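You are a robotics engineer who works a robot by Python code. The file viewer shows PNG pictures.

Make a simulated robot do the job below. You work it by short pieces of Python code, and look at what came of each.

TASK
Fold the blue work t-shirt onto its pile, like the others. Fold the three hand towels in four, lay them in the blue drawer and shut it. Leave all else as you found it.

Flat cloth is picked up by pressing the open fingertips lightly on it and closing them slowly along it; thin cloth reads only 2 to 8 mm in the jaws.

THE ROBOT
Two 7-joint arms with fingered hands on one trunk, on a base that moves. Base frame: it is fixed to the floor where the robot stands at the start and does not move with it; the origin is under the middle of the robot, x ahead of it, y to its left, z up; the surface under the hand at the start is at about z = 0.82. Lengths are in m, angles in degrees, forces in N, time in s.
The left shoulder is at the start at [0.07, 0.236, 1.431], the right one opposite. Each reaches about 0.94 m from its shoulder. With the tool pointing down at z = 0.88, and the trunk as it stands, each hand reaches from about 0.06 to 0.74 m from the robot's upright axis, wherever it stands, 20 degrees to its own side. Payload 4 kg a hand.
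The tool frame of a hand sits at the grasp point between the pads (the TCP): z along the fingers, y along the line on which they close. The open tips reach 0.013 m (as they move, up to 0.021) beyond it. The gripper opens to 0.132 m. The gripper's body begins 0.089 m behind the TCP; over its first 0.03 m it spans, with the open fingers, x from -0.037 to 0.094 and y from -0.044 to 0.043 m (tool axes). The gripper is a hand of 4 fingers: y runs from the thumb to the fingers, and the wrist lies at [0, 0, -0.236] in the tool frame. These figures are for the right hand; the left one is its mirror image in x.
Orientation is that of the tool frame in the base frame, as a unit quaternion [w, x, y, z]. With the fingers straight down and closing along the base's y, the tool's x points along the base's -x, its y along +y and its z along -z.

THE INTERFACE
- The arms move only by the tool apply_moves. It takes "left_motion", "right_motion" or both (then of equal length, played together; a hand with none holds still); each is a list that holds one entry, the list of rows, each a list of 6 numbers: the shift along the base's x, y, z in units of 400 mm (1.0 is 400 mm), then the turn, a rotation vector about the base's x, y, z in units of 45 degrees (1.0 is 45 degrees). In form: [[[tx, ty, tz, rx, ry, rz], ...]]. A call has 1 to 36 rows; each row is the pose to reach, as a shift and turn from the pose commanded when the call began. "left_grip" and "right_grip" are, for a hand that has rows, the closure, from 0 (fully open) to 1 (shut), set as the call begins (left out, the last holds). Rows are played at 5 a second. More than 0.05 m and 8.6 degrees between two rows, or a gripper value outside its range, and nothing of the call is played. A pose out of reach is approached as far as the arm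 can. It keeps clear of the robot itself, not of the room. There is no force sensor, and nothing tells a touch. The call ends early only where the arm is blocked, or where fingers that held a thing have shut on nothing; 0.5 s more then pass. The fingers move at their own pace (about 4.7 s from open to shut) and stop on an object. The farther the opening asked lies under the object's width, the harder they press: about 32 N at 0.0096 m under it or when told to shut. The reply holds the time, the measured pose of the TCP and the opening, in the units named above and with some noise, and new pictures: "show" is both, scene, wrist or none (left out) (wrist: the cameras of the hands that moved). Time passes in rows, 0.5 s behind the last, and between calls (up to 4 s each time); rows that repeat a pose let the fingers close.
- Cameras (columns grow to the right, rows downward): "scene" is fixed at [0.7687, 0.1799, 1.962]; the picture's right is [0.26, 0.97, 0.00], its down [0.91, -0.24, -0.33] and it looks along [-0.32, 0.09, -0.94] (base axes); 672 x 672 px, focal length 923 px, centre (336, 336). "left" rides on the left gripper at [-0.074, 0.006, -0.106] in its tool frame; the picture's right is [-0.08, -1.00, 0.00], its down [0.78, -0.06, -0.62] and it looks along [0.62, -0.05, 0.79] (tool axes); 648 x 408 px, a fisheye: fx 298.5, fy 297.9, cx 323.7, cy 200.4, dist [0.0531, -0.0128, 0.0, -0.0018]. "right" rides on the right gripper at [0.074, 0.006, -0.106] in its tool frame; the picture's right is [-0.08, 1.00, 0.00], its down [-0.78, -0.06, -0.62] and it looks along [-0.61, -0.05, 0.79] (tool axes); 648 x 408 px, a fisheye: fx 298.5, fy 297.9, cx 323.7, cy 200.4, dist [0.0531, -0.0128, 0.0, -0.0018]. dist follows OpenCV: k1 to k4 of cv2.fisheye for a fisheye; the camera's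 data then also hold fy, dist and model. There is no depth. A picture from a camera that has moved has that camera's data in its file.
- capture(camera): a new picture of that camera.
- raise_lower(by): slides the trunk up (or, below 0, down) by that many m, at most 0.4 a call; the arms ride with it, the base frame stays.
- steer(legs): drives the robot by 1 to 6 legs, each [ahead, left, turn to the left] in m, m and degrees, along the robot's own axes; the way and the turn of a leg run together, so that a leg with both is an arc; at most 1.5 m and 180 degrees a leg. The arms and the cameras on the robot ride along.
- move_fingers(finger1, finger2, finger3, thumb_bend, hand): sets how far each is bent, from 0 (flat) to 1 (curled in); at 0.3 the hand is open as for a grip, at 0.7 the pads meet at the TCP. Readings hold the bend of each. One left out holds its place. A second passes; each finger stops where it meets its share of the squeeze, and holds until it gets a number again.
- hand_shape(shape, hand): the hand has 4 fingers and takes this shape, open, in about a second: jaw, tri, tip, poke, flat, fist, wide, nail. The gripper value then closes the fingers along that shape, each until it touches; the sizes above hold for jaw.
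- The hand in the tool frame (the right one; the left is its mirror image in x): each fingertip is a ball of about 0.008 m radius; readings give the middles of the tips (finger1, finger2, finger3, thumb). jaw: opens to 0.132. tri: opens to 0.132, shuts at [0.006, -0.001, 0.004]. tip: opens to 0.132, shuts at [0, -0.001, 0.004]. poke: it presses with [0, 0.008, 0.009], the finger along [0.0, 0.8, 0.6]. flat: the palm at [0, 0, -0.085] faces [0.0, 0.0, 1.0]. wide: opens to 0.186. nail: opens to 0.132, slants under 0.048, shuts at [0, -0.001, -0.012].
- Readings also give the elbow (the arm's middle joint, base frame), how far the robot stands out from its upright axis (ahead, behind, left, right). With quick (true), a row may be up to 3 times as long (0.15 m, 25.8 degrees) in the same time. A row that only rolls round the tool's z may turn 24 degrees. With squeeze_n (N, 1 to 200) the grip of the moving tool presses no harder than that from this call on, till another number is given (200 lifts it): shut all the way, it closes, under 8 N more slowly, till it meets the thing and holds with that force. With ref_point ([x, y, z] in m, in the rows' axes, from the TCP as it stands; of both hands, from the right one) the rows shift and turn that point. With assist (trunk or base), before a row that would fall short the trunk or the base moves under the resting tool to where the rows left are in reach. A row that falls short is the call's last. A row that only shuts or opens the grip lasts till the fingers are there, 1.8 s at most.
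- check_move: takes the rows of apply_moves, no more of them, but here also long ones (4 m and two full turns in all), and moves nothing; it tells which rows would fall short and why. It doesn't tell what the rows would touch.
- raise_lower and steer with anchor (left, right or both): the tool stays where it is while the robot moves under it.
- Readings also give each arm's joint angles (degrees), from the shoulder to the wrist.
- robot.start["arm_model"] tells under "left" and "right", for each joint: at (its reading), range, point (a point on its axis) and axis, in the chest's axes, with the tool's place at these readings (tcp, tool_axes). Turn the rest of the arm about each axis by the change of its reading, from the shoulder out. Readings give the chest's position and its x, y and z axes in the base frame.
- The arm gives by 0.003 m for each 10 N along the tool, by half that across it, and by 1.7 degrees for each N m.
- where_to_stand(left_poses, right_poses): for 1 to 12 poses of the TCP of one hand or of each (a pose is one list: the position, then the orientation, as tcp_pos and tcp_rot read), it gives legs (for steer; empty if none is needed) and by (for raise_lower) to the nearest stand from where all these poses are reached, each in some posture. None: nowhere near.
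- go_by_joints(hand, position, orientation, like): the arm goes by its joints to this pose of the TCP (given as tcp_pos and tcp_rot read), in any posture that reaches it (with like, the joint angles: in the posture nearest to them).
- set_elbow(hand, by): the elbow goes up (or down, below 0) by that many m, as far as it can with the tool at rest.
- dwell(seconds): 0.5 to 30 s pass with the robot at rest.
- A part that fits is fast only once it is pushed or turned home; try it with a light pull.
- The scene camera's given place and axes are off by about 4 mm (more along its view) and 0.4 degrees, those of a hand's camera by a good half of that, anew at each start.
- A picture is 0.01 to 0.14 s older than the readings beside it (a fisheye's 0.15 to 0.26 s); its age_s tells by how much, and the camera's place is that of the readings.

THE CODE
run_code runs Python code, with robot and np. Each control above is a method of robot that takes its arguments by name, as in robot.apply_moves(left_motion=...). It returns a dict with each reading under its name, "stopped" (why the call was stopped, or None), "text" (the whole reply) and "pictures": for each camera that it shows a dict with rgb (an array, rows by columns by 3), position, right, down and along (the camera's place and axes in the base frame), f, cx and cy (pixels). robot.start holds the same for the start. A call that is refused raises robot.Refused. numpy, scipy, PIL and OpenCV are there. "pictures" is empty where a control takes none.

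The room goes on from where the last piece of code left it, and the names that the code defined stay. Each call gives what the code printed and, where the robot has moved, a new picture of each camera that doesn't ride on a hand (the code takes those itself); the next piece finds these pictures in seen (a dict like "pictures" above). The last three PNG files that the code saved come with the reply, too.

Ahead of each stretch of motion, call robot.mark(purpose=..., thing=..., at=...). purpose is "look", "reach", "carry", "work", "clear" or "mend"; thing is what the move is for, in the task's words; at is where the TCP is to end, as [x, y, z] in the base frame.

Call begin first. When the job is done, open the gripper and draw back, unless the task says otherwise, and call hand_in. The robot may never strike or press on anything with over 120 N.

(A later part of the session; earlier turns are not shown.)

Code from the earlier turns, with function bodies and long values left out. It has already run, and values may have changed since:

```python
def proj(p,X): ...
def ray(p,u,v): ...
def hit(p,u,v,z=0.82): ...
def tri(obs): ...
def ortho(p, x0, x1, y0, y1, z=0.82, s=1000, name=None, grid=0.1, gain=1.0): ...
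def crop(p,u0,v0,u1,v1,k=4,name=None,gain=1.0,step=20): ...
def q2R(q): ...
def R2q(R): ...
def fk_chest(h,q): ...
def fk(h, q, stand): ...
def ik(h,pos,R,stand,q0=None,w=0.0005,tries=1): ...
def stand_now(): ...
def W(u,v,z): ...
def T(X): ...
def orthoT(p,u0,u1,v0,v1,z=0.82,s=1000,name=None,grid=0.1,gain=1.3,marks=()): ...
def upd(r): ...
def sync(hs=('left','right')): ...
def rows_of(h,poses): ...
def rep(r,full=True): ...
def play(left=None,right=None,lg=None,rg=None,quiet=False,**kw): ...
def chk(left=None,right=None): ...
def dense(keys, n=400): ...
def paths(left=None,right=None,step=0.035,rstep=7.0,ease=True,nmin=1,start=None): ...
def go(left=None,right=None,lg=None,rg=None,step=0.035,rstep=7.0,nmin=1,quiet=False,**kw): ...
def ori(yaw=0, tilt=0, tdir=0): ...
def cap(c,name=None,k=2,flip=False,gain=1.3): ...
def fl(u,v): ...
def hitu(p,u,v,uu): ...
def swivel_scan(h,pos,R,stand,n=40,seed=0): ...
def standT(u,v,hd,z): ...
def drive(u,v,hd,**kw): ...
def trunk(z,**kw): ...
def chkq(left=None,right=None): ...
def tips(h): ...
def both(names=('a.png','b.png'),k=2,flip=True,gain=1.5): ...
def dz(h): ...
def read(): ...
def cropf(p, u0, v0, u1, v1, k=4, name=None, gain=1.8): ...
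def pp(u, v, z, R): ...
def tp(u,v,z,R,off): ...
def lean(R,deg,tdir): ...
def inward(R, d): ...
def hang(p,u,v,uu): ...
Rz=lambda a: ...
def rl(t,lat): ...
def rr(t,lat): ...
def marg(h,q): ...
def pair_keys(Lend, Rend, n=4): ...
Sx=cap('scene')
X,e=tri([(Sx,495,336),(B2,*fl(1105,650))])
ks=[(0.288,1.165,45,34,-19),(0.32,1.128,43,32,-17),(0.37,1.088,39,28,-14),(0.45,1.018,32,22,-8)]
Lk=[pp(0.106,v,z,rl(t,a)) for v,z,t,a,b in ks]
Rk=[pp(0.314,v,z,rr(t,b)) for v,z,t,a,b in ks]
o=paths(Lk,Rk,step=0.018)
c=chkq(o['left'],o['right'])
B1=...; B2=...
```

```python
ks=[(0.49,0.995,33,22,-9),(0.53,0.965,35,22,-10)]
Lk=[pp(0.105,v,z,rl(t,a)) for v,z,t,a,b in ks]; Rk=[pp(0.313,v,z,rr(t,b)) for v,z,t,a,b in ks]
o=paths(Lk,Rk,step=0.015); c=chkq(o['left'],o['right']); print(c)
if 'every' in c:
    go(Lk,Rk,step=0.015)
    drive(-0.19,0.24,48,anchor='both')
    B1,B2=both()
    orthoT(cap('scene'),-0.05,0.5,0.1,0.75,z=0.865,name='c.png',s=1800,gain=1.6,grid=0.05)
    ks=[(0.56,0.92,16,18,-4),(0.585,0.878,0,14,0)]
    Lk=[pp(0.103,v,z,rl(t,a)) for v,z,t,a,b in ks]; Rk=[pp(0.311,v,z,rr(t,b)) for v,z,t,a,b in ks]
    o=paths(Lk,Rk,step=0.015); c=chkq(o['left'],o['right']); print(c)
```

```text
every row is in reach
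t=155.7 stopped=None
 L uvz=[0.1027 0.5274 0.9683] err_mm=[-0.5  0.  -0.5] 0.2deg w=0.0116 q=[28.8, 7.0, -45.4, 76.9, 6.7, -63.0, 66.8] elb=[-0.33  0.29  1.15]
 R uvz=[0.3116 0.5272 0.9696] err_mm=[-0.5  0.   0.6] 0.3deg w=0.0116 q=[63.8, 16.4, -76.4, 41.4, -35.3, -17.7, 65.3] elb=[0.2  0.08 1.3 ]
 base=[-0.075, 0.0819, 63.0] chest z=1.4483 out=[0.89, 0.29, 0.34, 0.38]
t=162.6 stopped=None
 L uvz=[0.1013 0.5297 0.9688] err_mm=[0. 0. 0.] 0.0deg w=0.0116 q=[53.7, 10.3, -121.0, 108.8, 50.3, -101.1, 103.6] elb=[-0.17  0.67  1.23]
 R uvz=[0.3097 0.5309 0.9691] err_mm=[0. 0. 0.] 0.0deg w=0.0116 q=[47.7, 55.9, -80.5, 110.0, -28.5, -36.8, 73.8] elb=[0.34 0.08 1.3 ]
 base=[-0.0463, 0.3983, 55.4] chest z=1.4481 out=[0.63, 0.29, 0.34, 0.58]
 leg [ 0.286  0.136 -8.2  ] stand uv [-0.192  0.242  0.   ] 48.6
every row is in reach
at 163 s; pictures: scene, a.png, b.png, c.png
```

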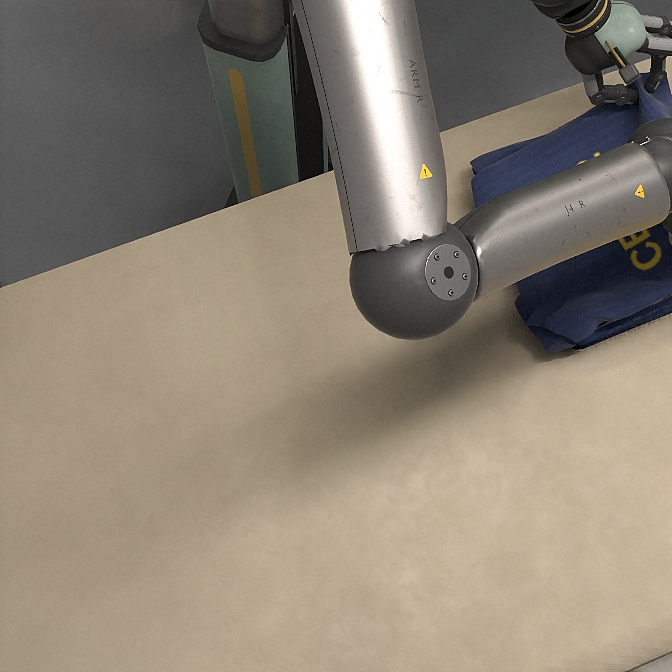

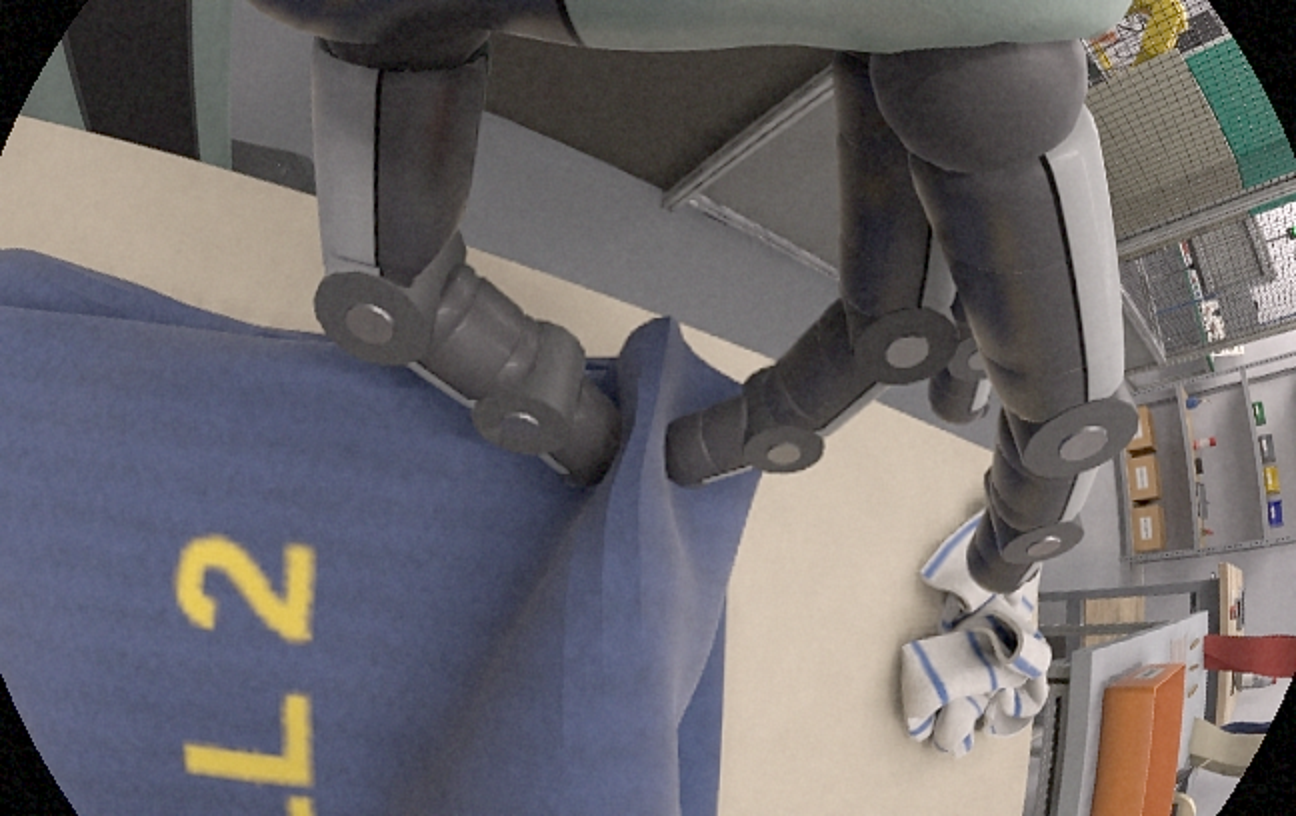

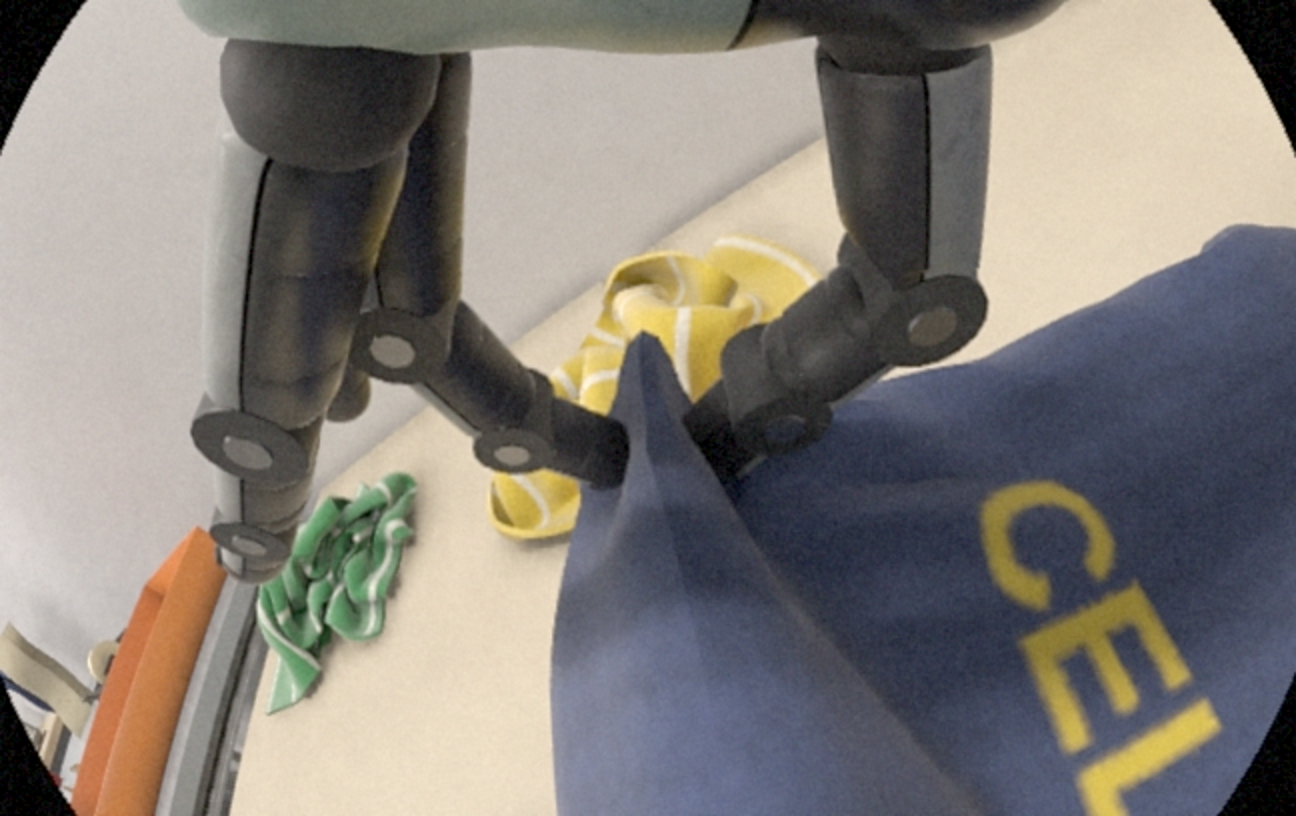

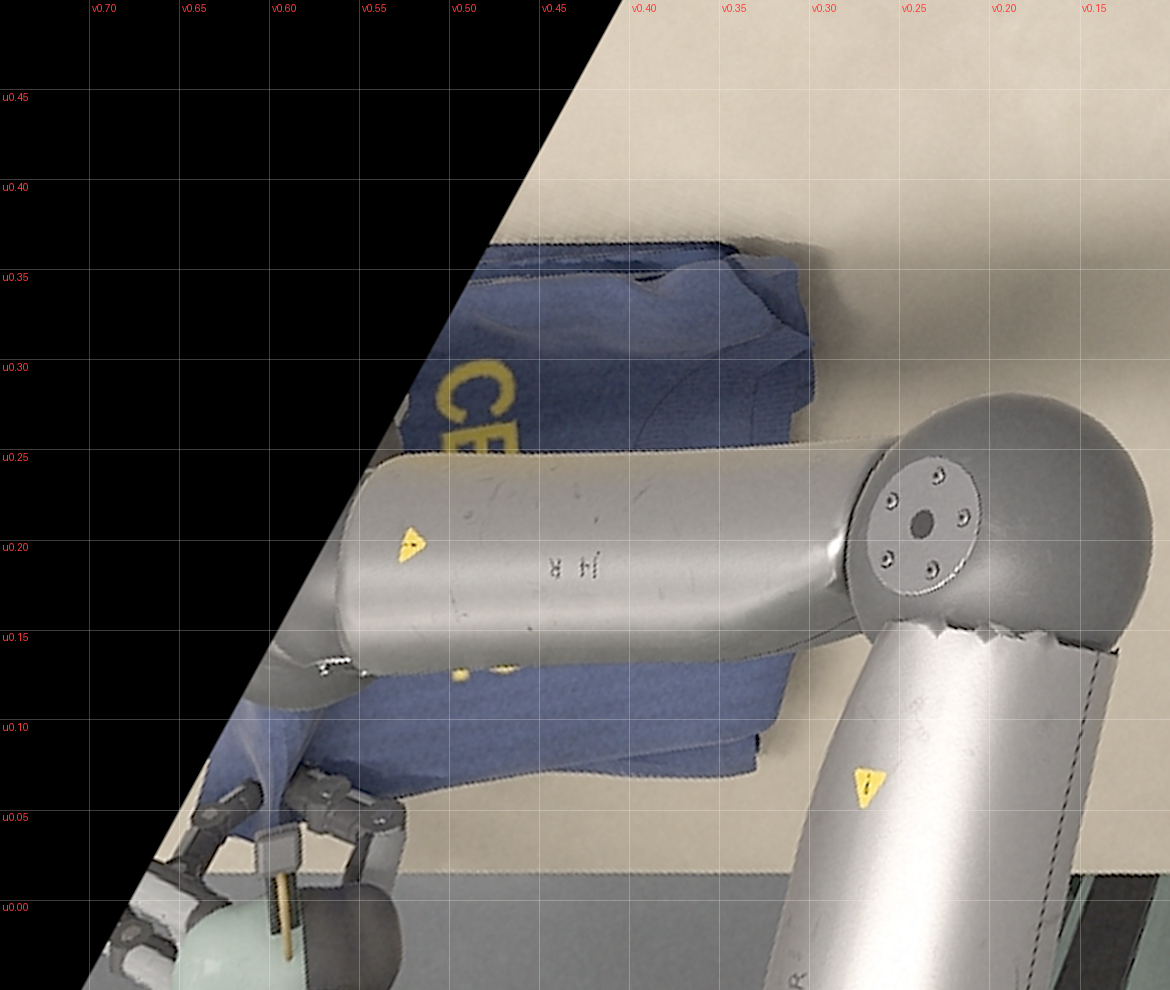

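```python
ks=[(0.56,0.922,16,18,-4),(0.578,0.888,4,15,0),(0.581,0.874,0.8,14,0)]
Lk=[pp(0.103,v,z,rl(t,a)) for v,z,t,a,b in ks]; Rk=[pp(0.311,v+0.002,z,rr(t,b)) for v,z,t,a,b in ks]
go(Lk,Rk,step=0.012)
print(tips('left').round(3),tips('right').round(3))
B1,B2=both()
orthoT(cap('scene'),-0.05,0.5,0.1,0.75,z=0.865,name='c.png',s=1800,gain=1.6,grid=0.05)
```

```text
t=165.4 stopped=None
 L uvz=[0.1013 0.5802 0.8827] err_mm=[-0.5 -0.7  3.8] 0.2deg w=0.0116 q=[-3.3, -6.6, -27.5, 97.0, 23.2, -82.9, 44.6] elb=[-0.28  0.42  1.1 ]
 R uvz=[0.3113 0.5832 0.8845] err_mm=[0.3 0.3 5.5] 0.2deg w=0.0116 q=[61.4, 17.7, -82.5, 53.4, -70.6, -20.4, 78.8] elb=[0.29 0.31 1.29]
 base=[-0.0464, 0.3981, 55.4] chest z=1.4484 out=[0.68, 0.29, 0.3, 0.39]
[[0.125 0.658 0.885]
 [0.103 0.589 0.879]
 [0.08  0.657 0.874]
 [0.103 0.566 0.88 ]] [[0.289 0.67  0.886]
 [0.311 0.593 0.882]
 [0.334 0.661 0.881]
 [0.311 0.57  0.881]]
at 166 s; pictures: scene, a.png, b.png, c.png
```

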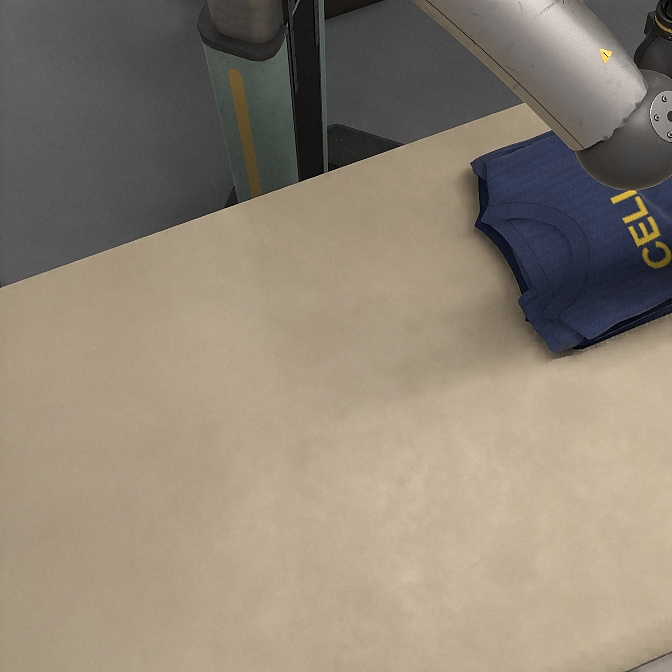

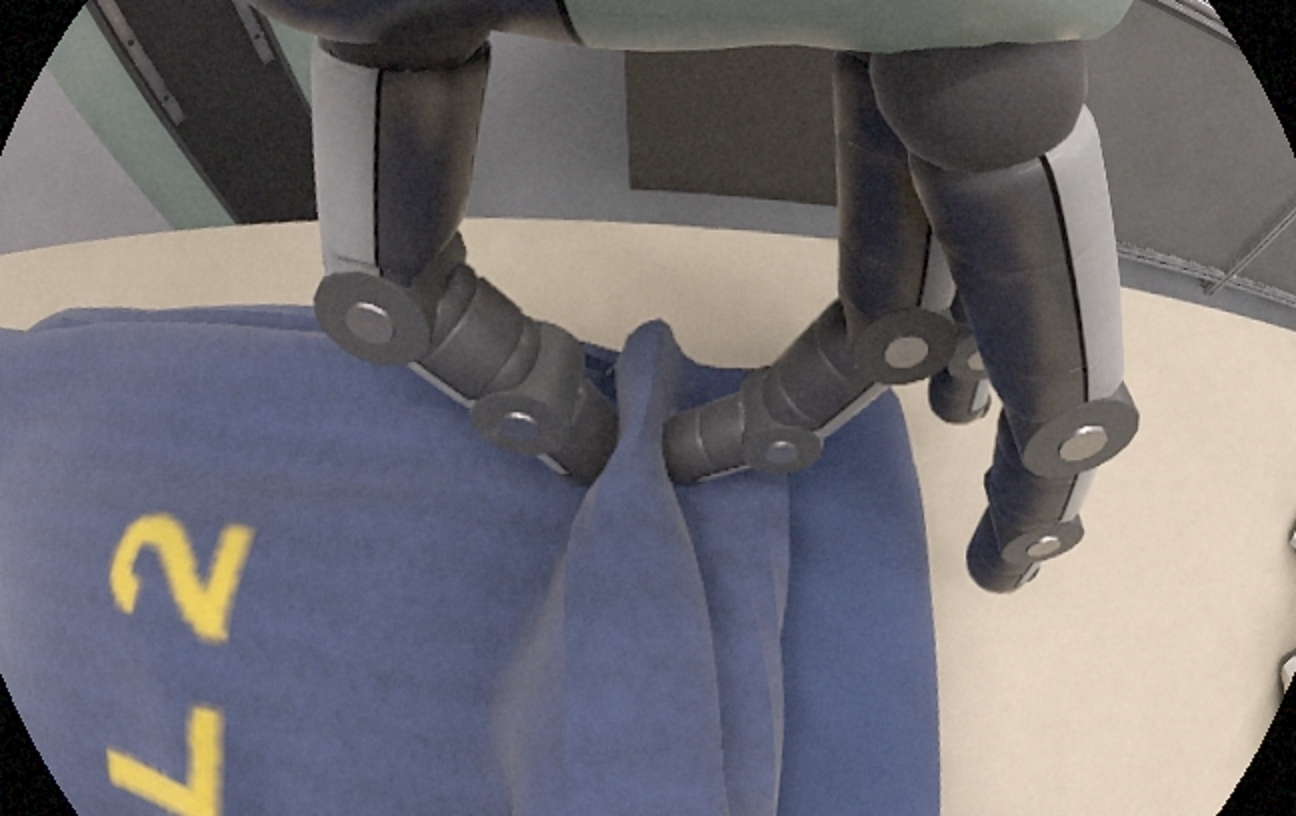

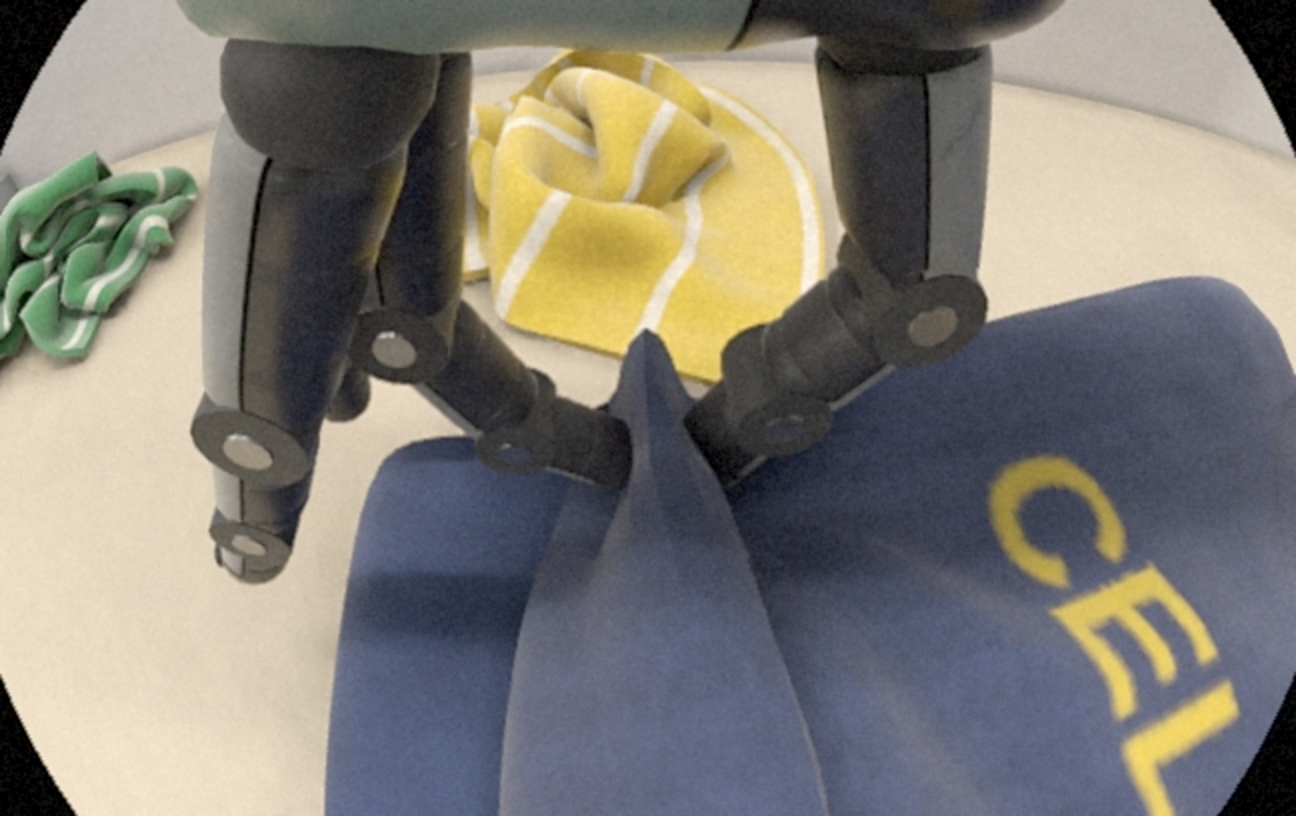

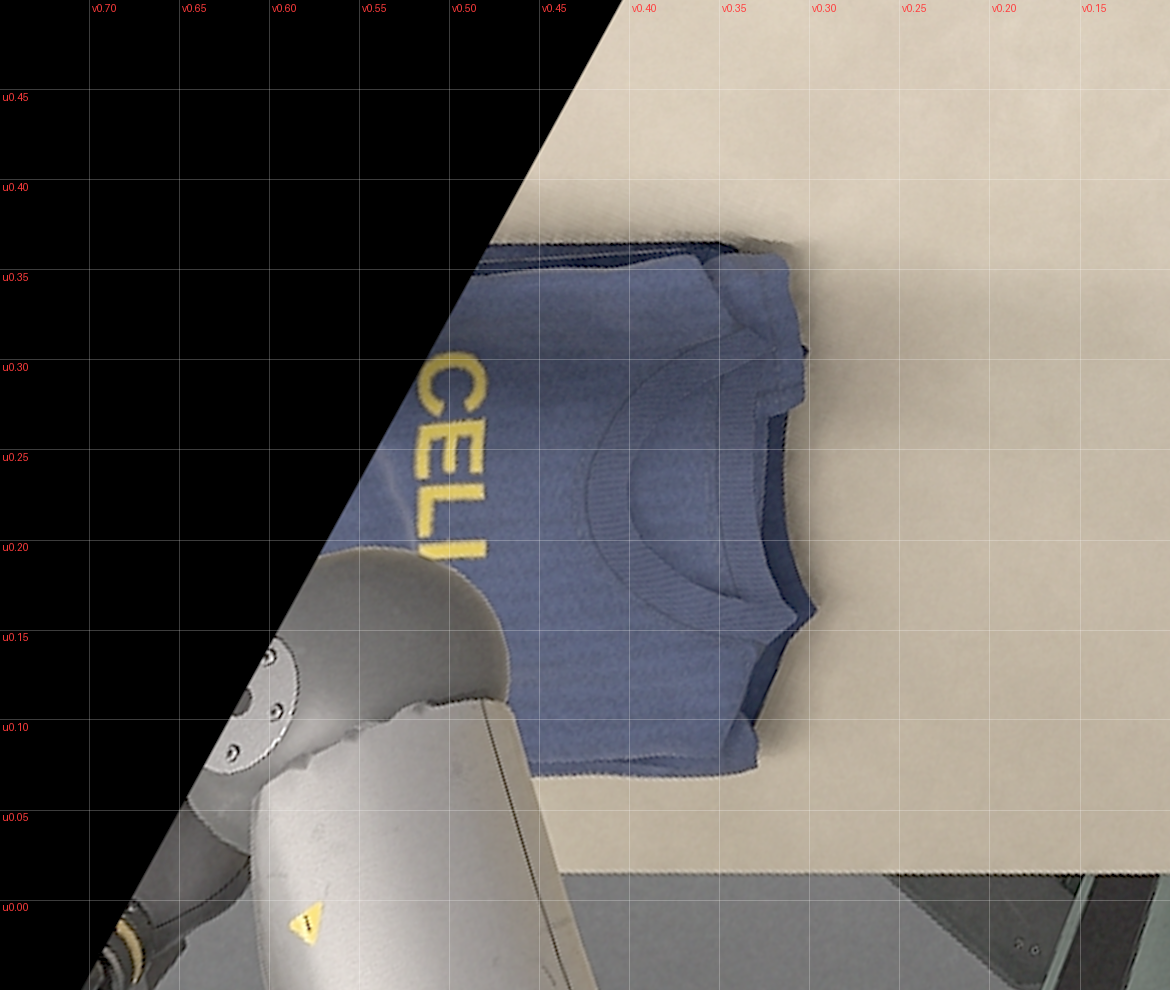

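```python
robot.mark(purpose='clear',thing='folded blue t-shirt on its pile',at=[float(x) for x in W(0.103,0.60,0.93)])
RL=rl(0.8,14); RR=rr(0.8,0)
n=9
Lr=[pp(0.103,0.581+0.019*min(1,(i+1)/7),0.877,RL) for i in range(n)]
Rr=[pp(0.311,0.583+0.019*min(1,(i+1)/7),0.878,RR) for i in range(n)]
play(Lr,Rr,lg=0.61,rg=0.61)
go([pp(0.103,0.60,0.94,rl(5,14))],[pp(0.311,0.602,0.94,rr(8,-3))],step=0.018)
B1,B2=both()
```

```text
t=168.2 stopped=None
 L uvz=[0.1017 0.6    0.882 ] err_mm=[-0.1  0.1  0.1] 0.1deg w=0.0525 q=[-2.2, -7.4, -24.4, 96.0, 21.9, -83.4, 43.0] elb=[-0.27  0.42  1.1 ]
 R uvz=[0.3106 0.6016 0.8836] err_mm=[-0.4 -0.4  0.6] 0.2deg w=0.0512 q=[62.4, 13.9, -82.9, 47.5, -70.2, -19.4, 76.9] elb=[0.27 0.33 1.29]
 base=[-0.0464, 0.3981, 55.4] chest z=1.448 out=[0.71, 0.29, 0.3, 0.36]
t=170.4 stopped=None
 L uvz=[0.1011 0.5991 0.9446] err_mm=[-0.7 -0.4 -0.2] 0.3deg w=0.0521 q=[2.6, 1.6, -36.2, 105.6, 26.9, -92.2, 50.7] elb=[-0.29  0.47  1.1 ]
 R uvz=[0.3112 0.6013 0.9437] err_mm=[ 0.4 -0.  -1.2] 0.1deg w=0.0515 q=[63.4, 25.3, -79.7, 71.5, -71.3, -25.0, 87.0] elb=[0.32 0.28 1.31]
 base=[-0.0464, 0.3981, 55.4] chest z=1.4484 out=[0.71, 0.29, 0.31, 0.44]
at 170 s; pictures: scene, a.png, b.png
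```

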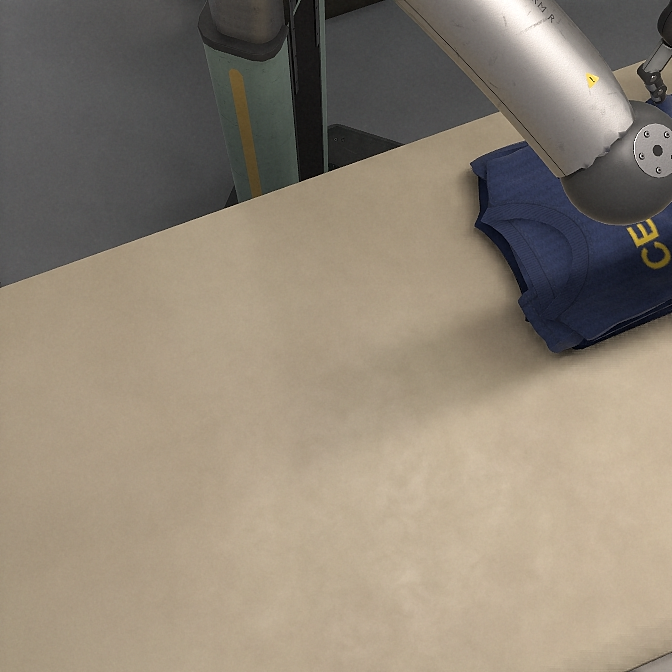

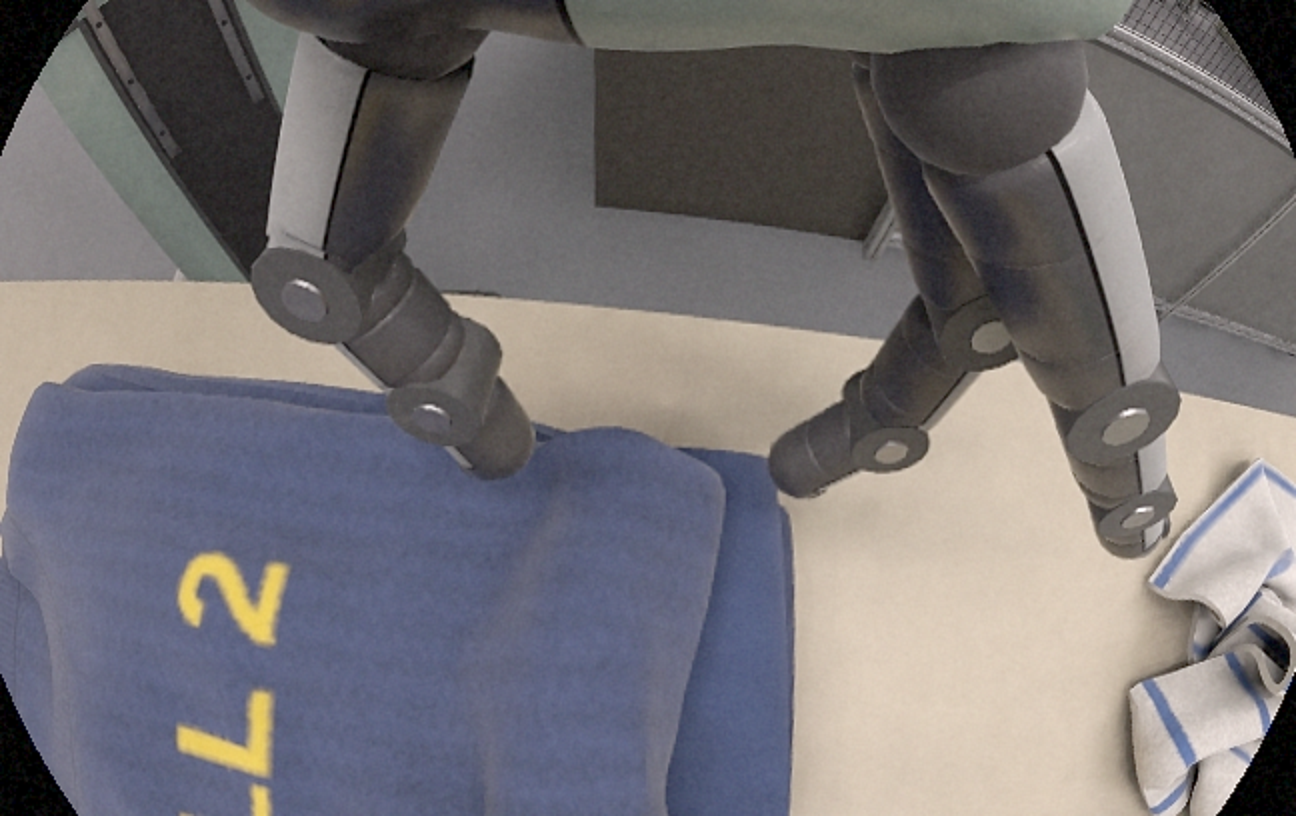

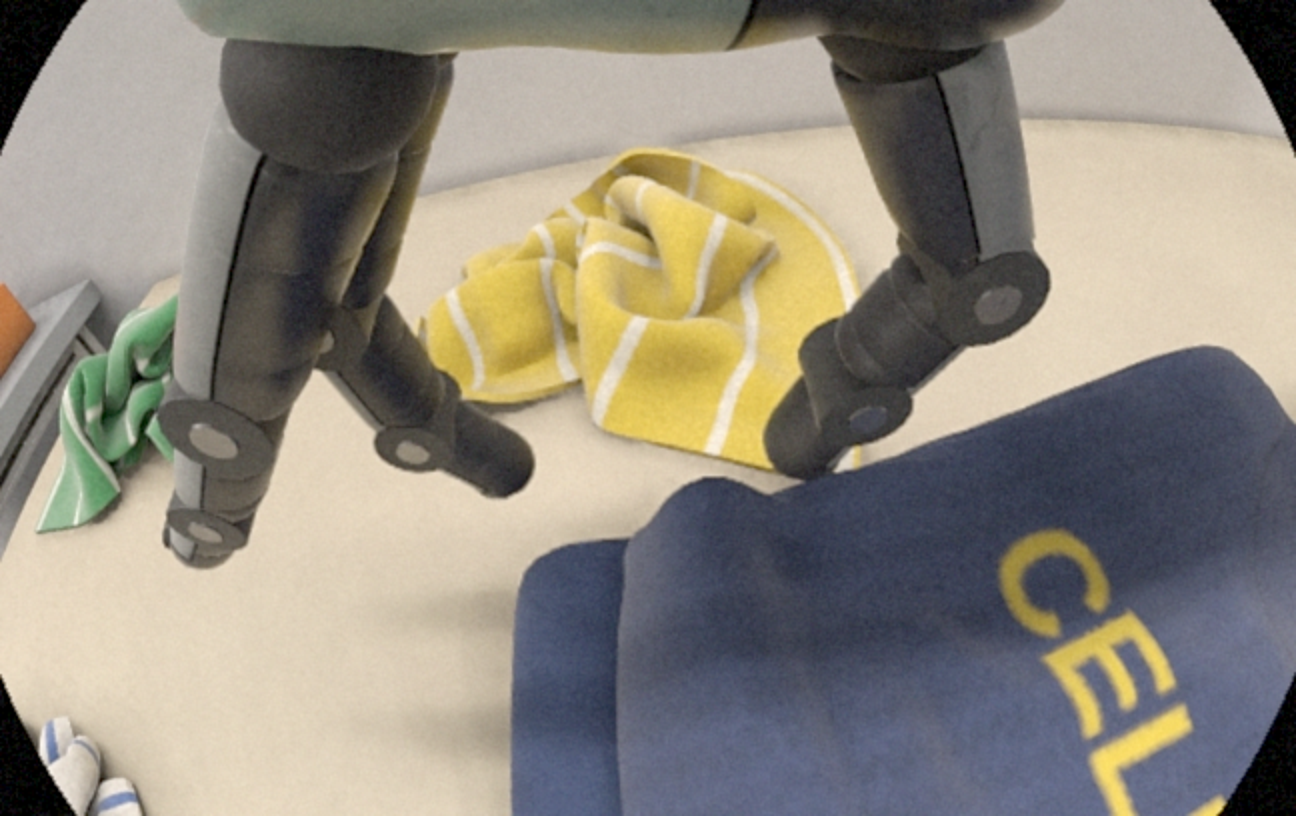

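```python
orthoT(B1,0.0,0.25,0.35,0.72,z=0.868,name='a.png',s=3000,gain=1.8,grid=0.05)
orthoT(B2,0.22,0.45,0.35,0.72,z=0.868,name='b.png',s=3000,gain=1.8,grid=0.05)
print(tips('left').round(3),tips('right').round(3))
```

```text
[[0.12  0.7   0.97 ]
 [0.102 0.634 0.942]
 [0.076 0.702 0.959]
 [0.102 0.565 0.938]] [[0.287 0.696 0.963]
 [0.312 0.635 0.944]
 [0.334 0.702 0.971]
 [0.312 0.567 0.936]]
at 170 s; pictures: a.png, b.png
```

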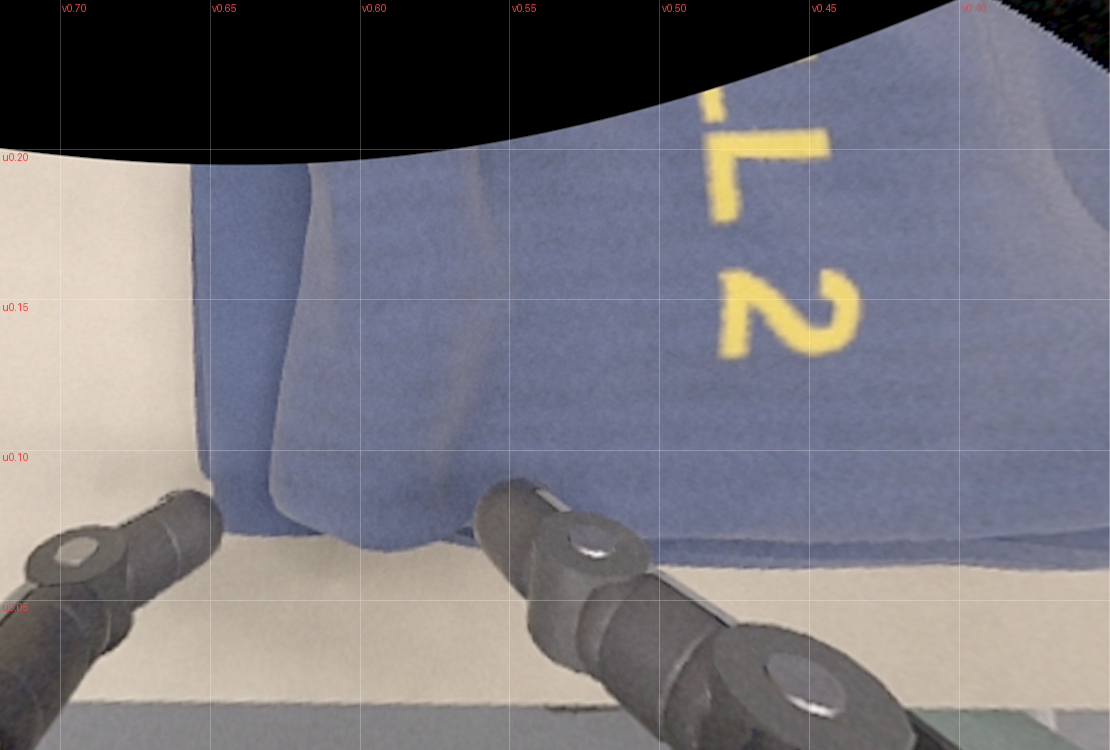

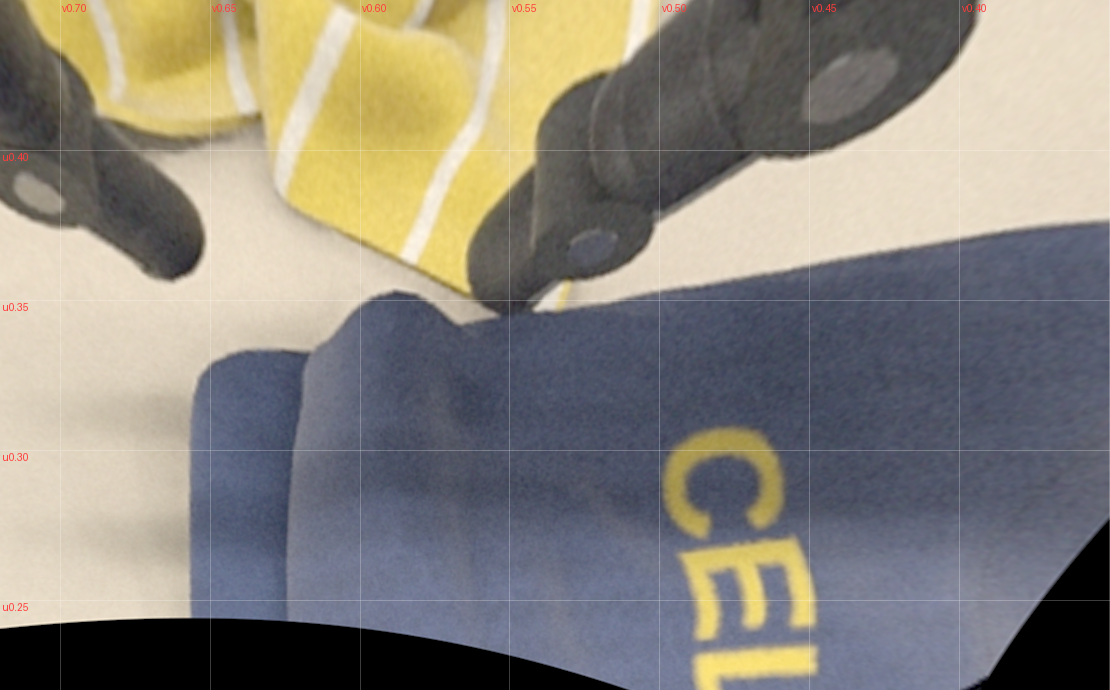

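```python
RL=rl(-3,14); RR=rr(-2,0)
Lg=(0.108,0.581); Rg=(0.313,0.576)
Lk=[pp(*Lg,0.90,RL),pp(*Lg,0.872,RL)]; Rk=[pp(*Rg,0.90,RR),pp(*Rg,0.873,RR)]
n=6
Lr=[pp(Lg[0],Lg[1]+0.013*min(1,(i+1)/5),0.871,RL) for i in range(n)]
Rr=[pp(Rg[0],Rg[1]+0.013*min(1,(i+1)/5),0.872,RR) for i in range(n)]
o=paths(Lk,Rk,step=0.015); c=chkq(o['left']+Lr,o['right']+Rr); print(c)
if 'every' in c:
    robot.mark(purpose='work',thing='folded blue t-shirt: smooth it',at=[float(x) for x in Lr[-1][0]])
    go(Lk,Rk,step=0.015); print(tips('left').round(3),tips('right').round(3))
    play(Lr,Rr,lg=0.41,rg=0.41)
    robot.mark(purpose='clear',thing='folded blue t-shirt on its pile',at=[float(x) for x in W(0.103,0.60,0.95)])
    go([pp(0.105,0.597,0.95,rl(5,14))],[pp(0.315,0.595,0.95,rr(8,-3))],step=0.02)
    B1,B2=both()
```

```text
every row is in reach
t=173.3 stopped=None
 L uvz=[0.106  0.5817 0.8804] err_mm=[-0.8  0.5  3.6] 0.5deg w=0.0512 q=[-1.7, -7.4, -16.3, 94.9, -23.5, -84.2, 81.0] elb=[-0.27  0.43  1.1 ]
 R uvz=[0.313  0.5779 0.881 ] err_mm=[0.  1.7 3. ] 0.5deg w=0.0521 q=[62.0, 15.9, -83.5, 49.6, -72.1, -19.3, 78.0] elb=[0.28 0.32 1.29]
 base=[-0.0464, 0.3981, 55.4] chest z=1.4483 out=[0.69, 0.29, 0.3, 0.38]
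[[0.125 0.685 0.893]
 [0.107 0.614 0.875]
 [0.081 0.685 0.881]
 [0.107 0.546 0.878]] [[0.29  0.675 0.885]
 [0.313 0.61  0.875]
 [0.336 0.682 0.89 ]
 [0.313 0.542 0.879]]
t=175.0 stopped=None
 L uvz=[0.1055 0.5936 0.877 ] err_mm=[-1.3 -0.7  1.2] 0.3deg w=0.0809 q=[-0.8, -8.4, -13.5, 93.4, -24.4, -84.3, 79.1] elb=[-0.26  0.43  1.1 ]
 R uvz=[0.3128 0.5885 0.8779] err_mm=[-0.2 -0.7  0.9] 0.4deg w=0.0812 q=[62.7, 12.3, -84.2, 43.5, -72.0, -18.2, 76.0] elb=[0.27 0.34 1.29]
 base=[-0.0464, 0.398, 55.4] chest z=1.4479 out=[0.7, 0.29, 0.3, 0.35]
t=176.7 stopped=None
 L uvz=[0.1033 0.5971 0.9547] err_mm=[-0.5  0.5 -0.1] 0.1deg w=0.0775 q=[0.1, -3.1, -23.4, 107.0, -21.2, -93.7, 85.0] elb=[-0.28  0.45  1.1 ]
 R uvz=[0.3148 0.5945 0.9543] err_mm=[ 0.1  0.2 -0.6] 0.3deg w=0.0775 q=[64.3, 26.7, -79.6, 73.6, -72.9, -24.4, 88.4] elb=[0.32 0.27 1.31]
 base=[-0.0464, 0.3981, 55.4] chest z=1.4482 out=[0.7, 0.29, 0.3, 0.44]
at 177 s; pictures: scene, a.png, b.png
```

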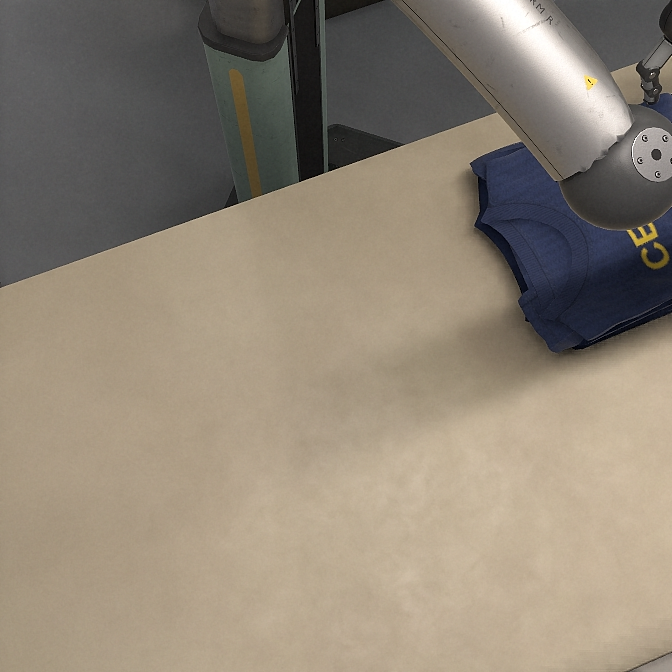

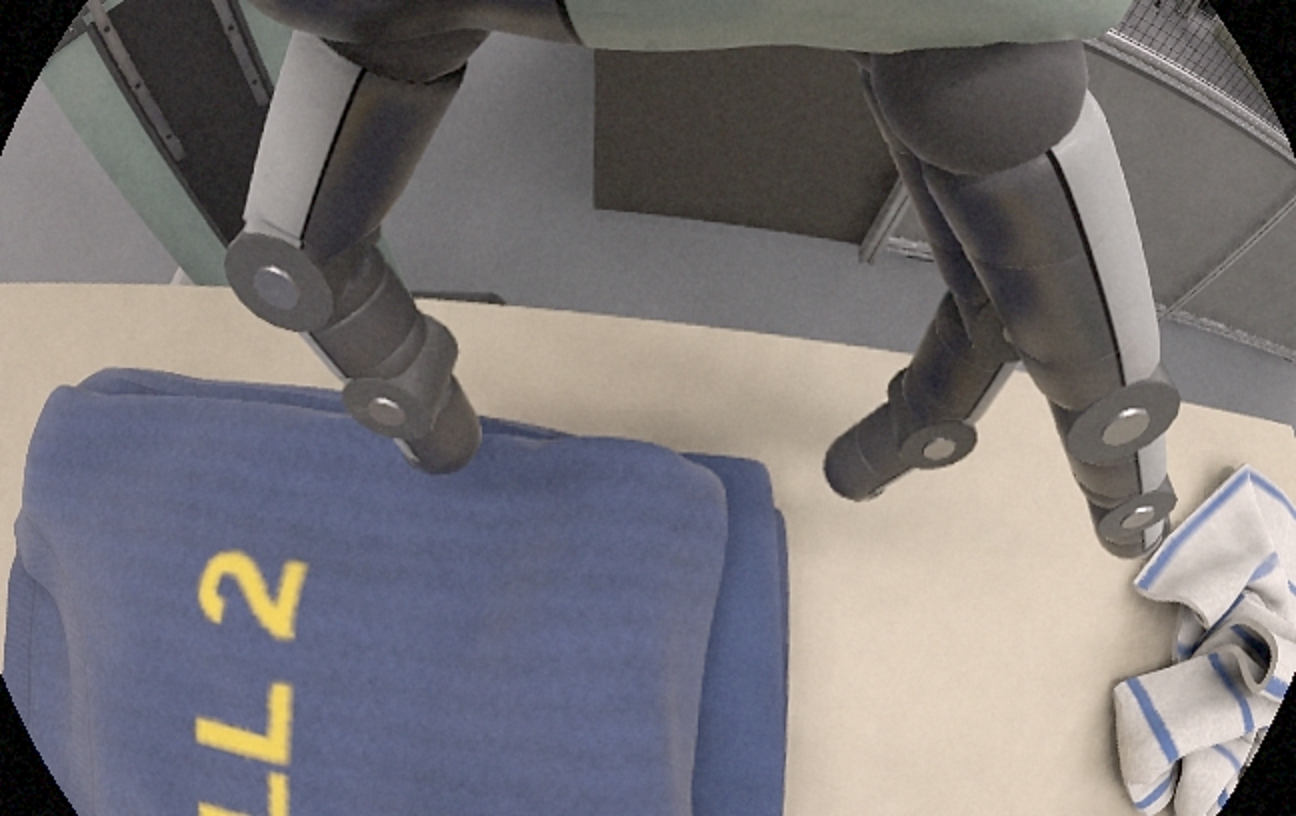

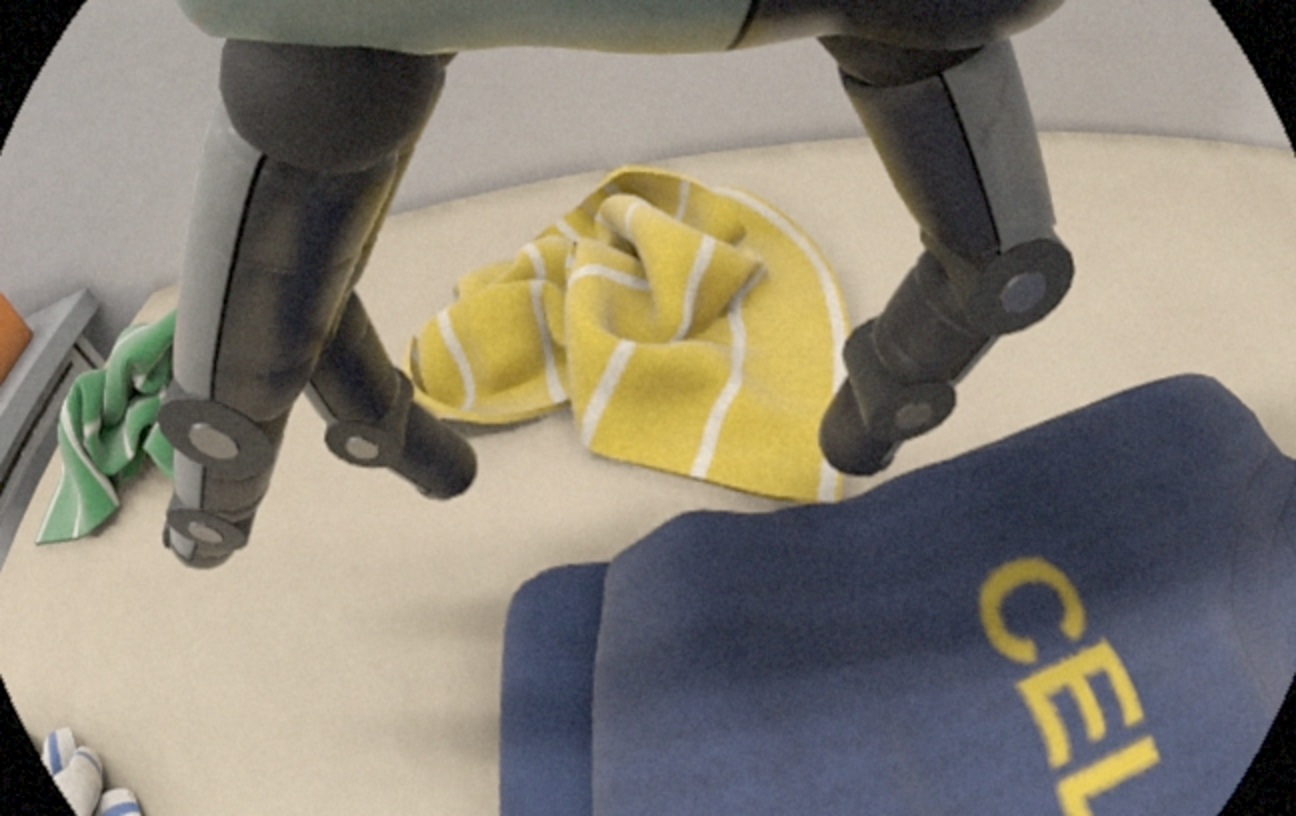

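```python
Y1=B2
orthoT(Y1,0.3,0.78,0.35,0.95,z=0.823,name='a.png',s=2000,gain=1.2,grid=0.05)
cropf(Y1,190,70,450,270,5,'b.png',1.1)
cropf(B1,520,200,648,408,5,'c.png',1.1)
print(T(hit(Y1,*fl(840,502),0.823)),T(hit(Y1,*fl(715,187),0.823)))
```

```text
[0.36957683 0.52005373 0.823     ] [0.66458146 0.5306425  0.823     ]
at 177 s; pictures: a.png, b.png, c.png
```

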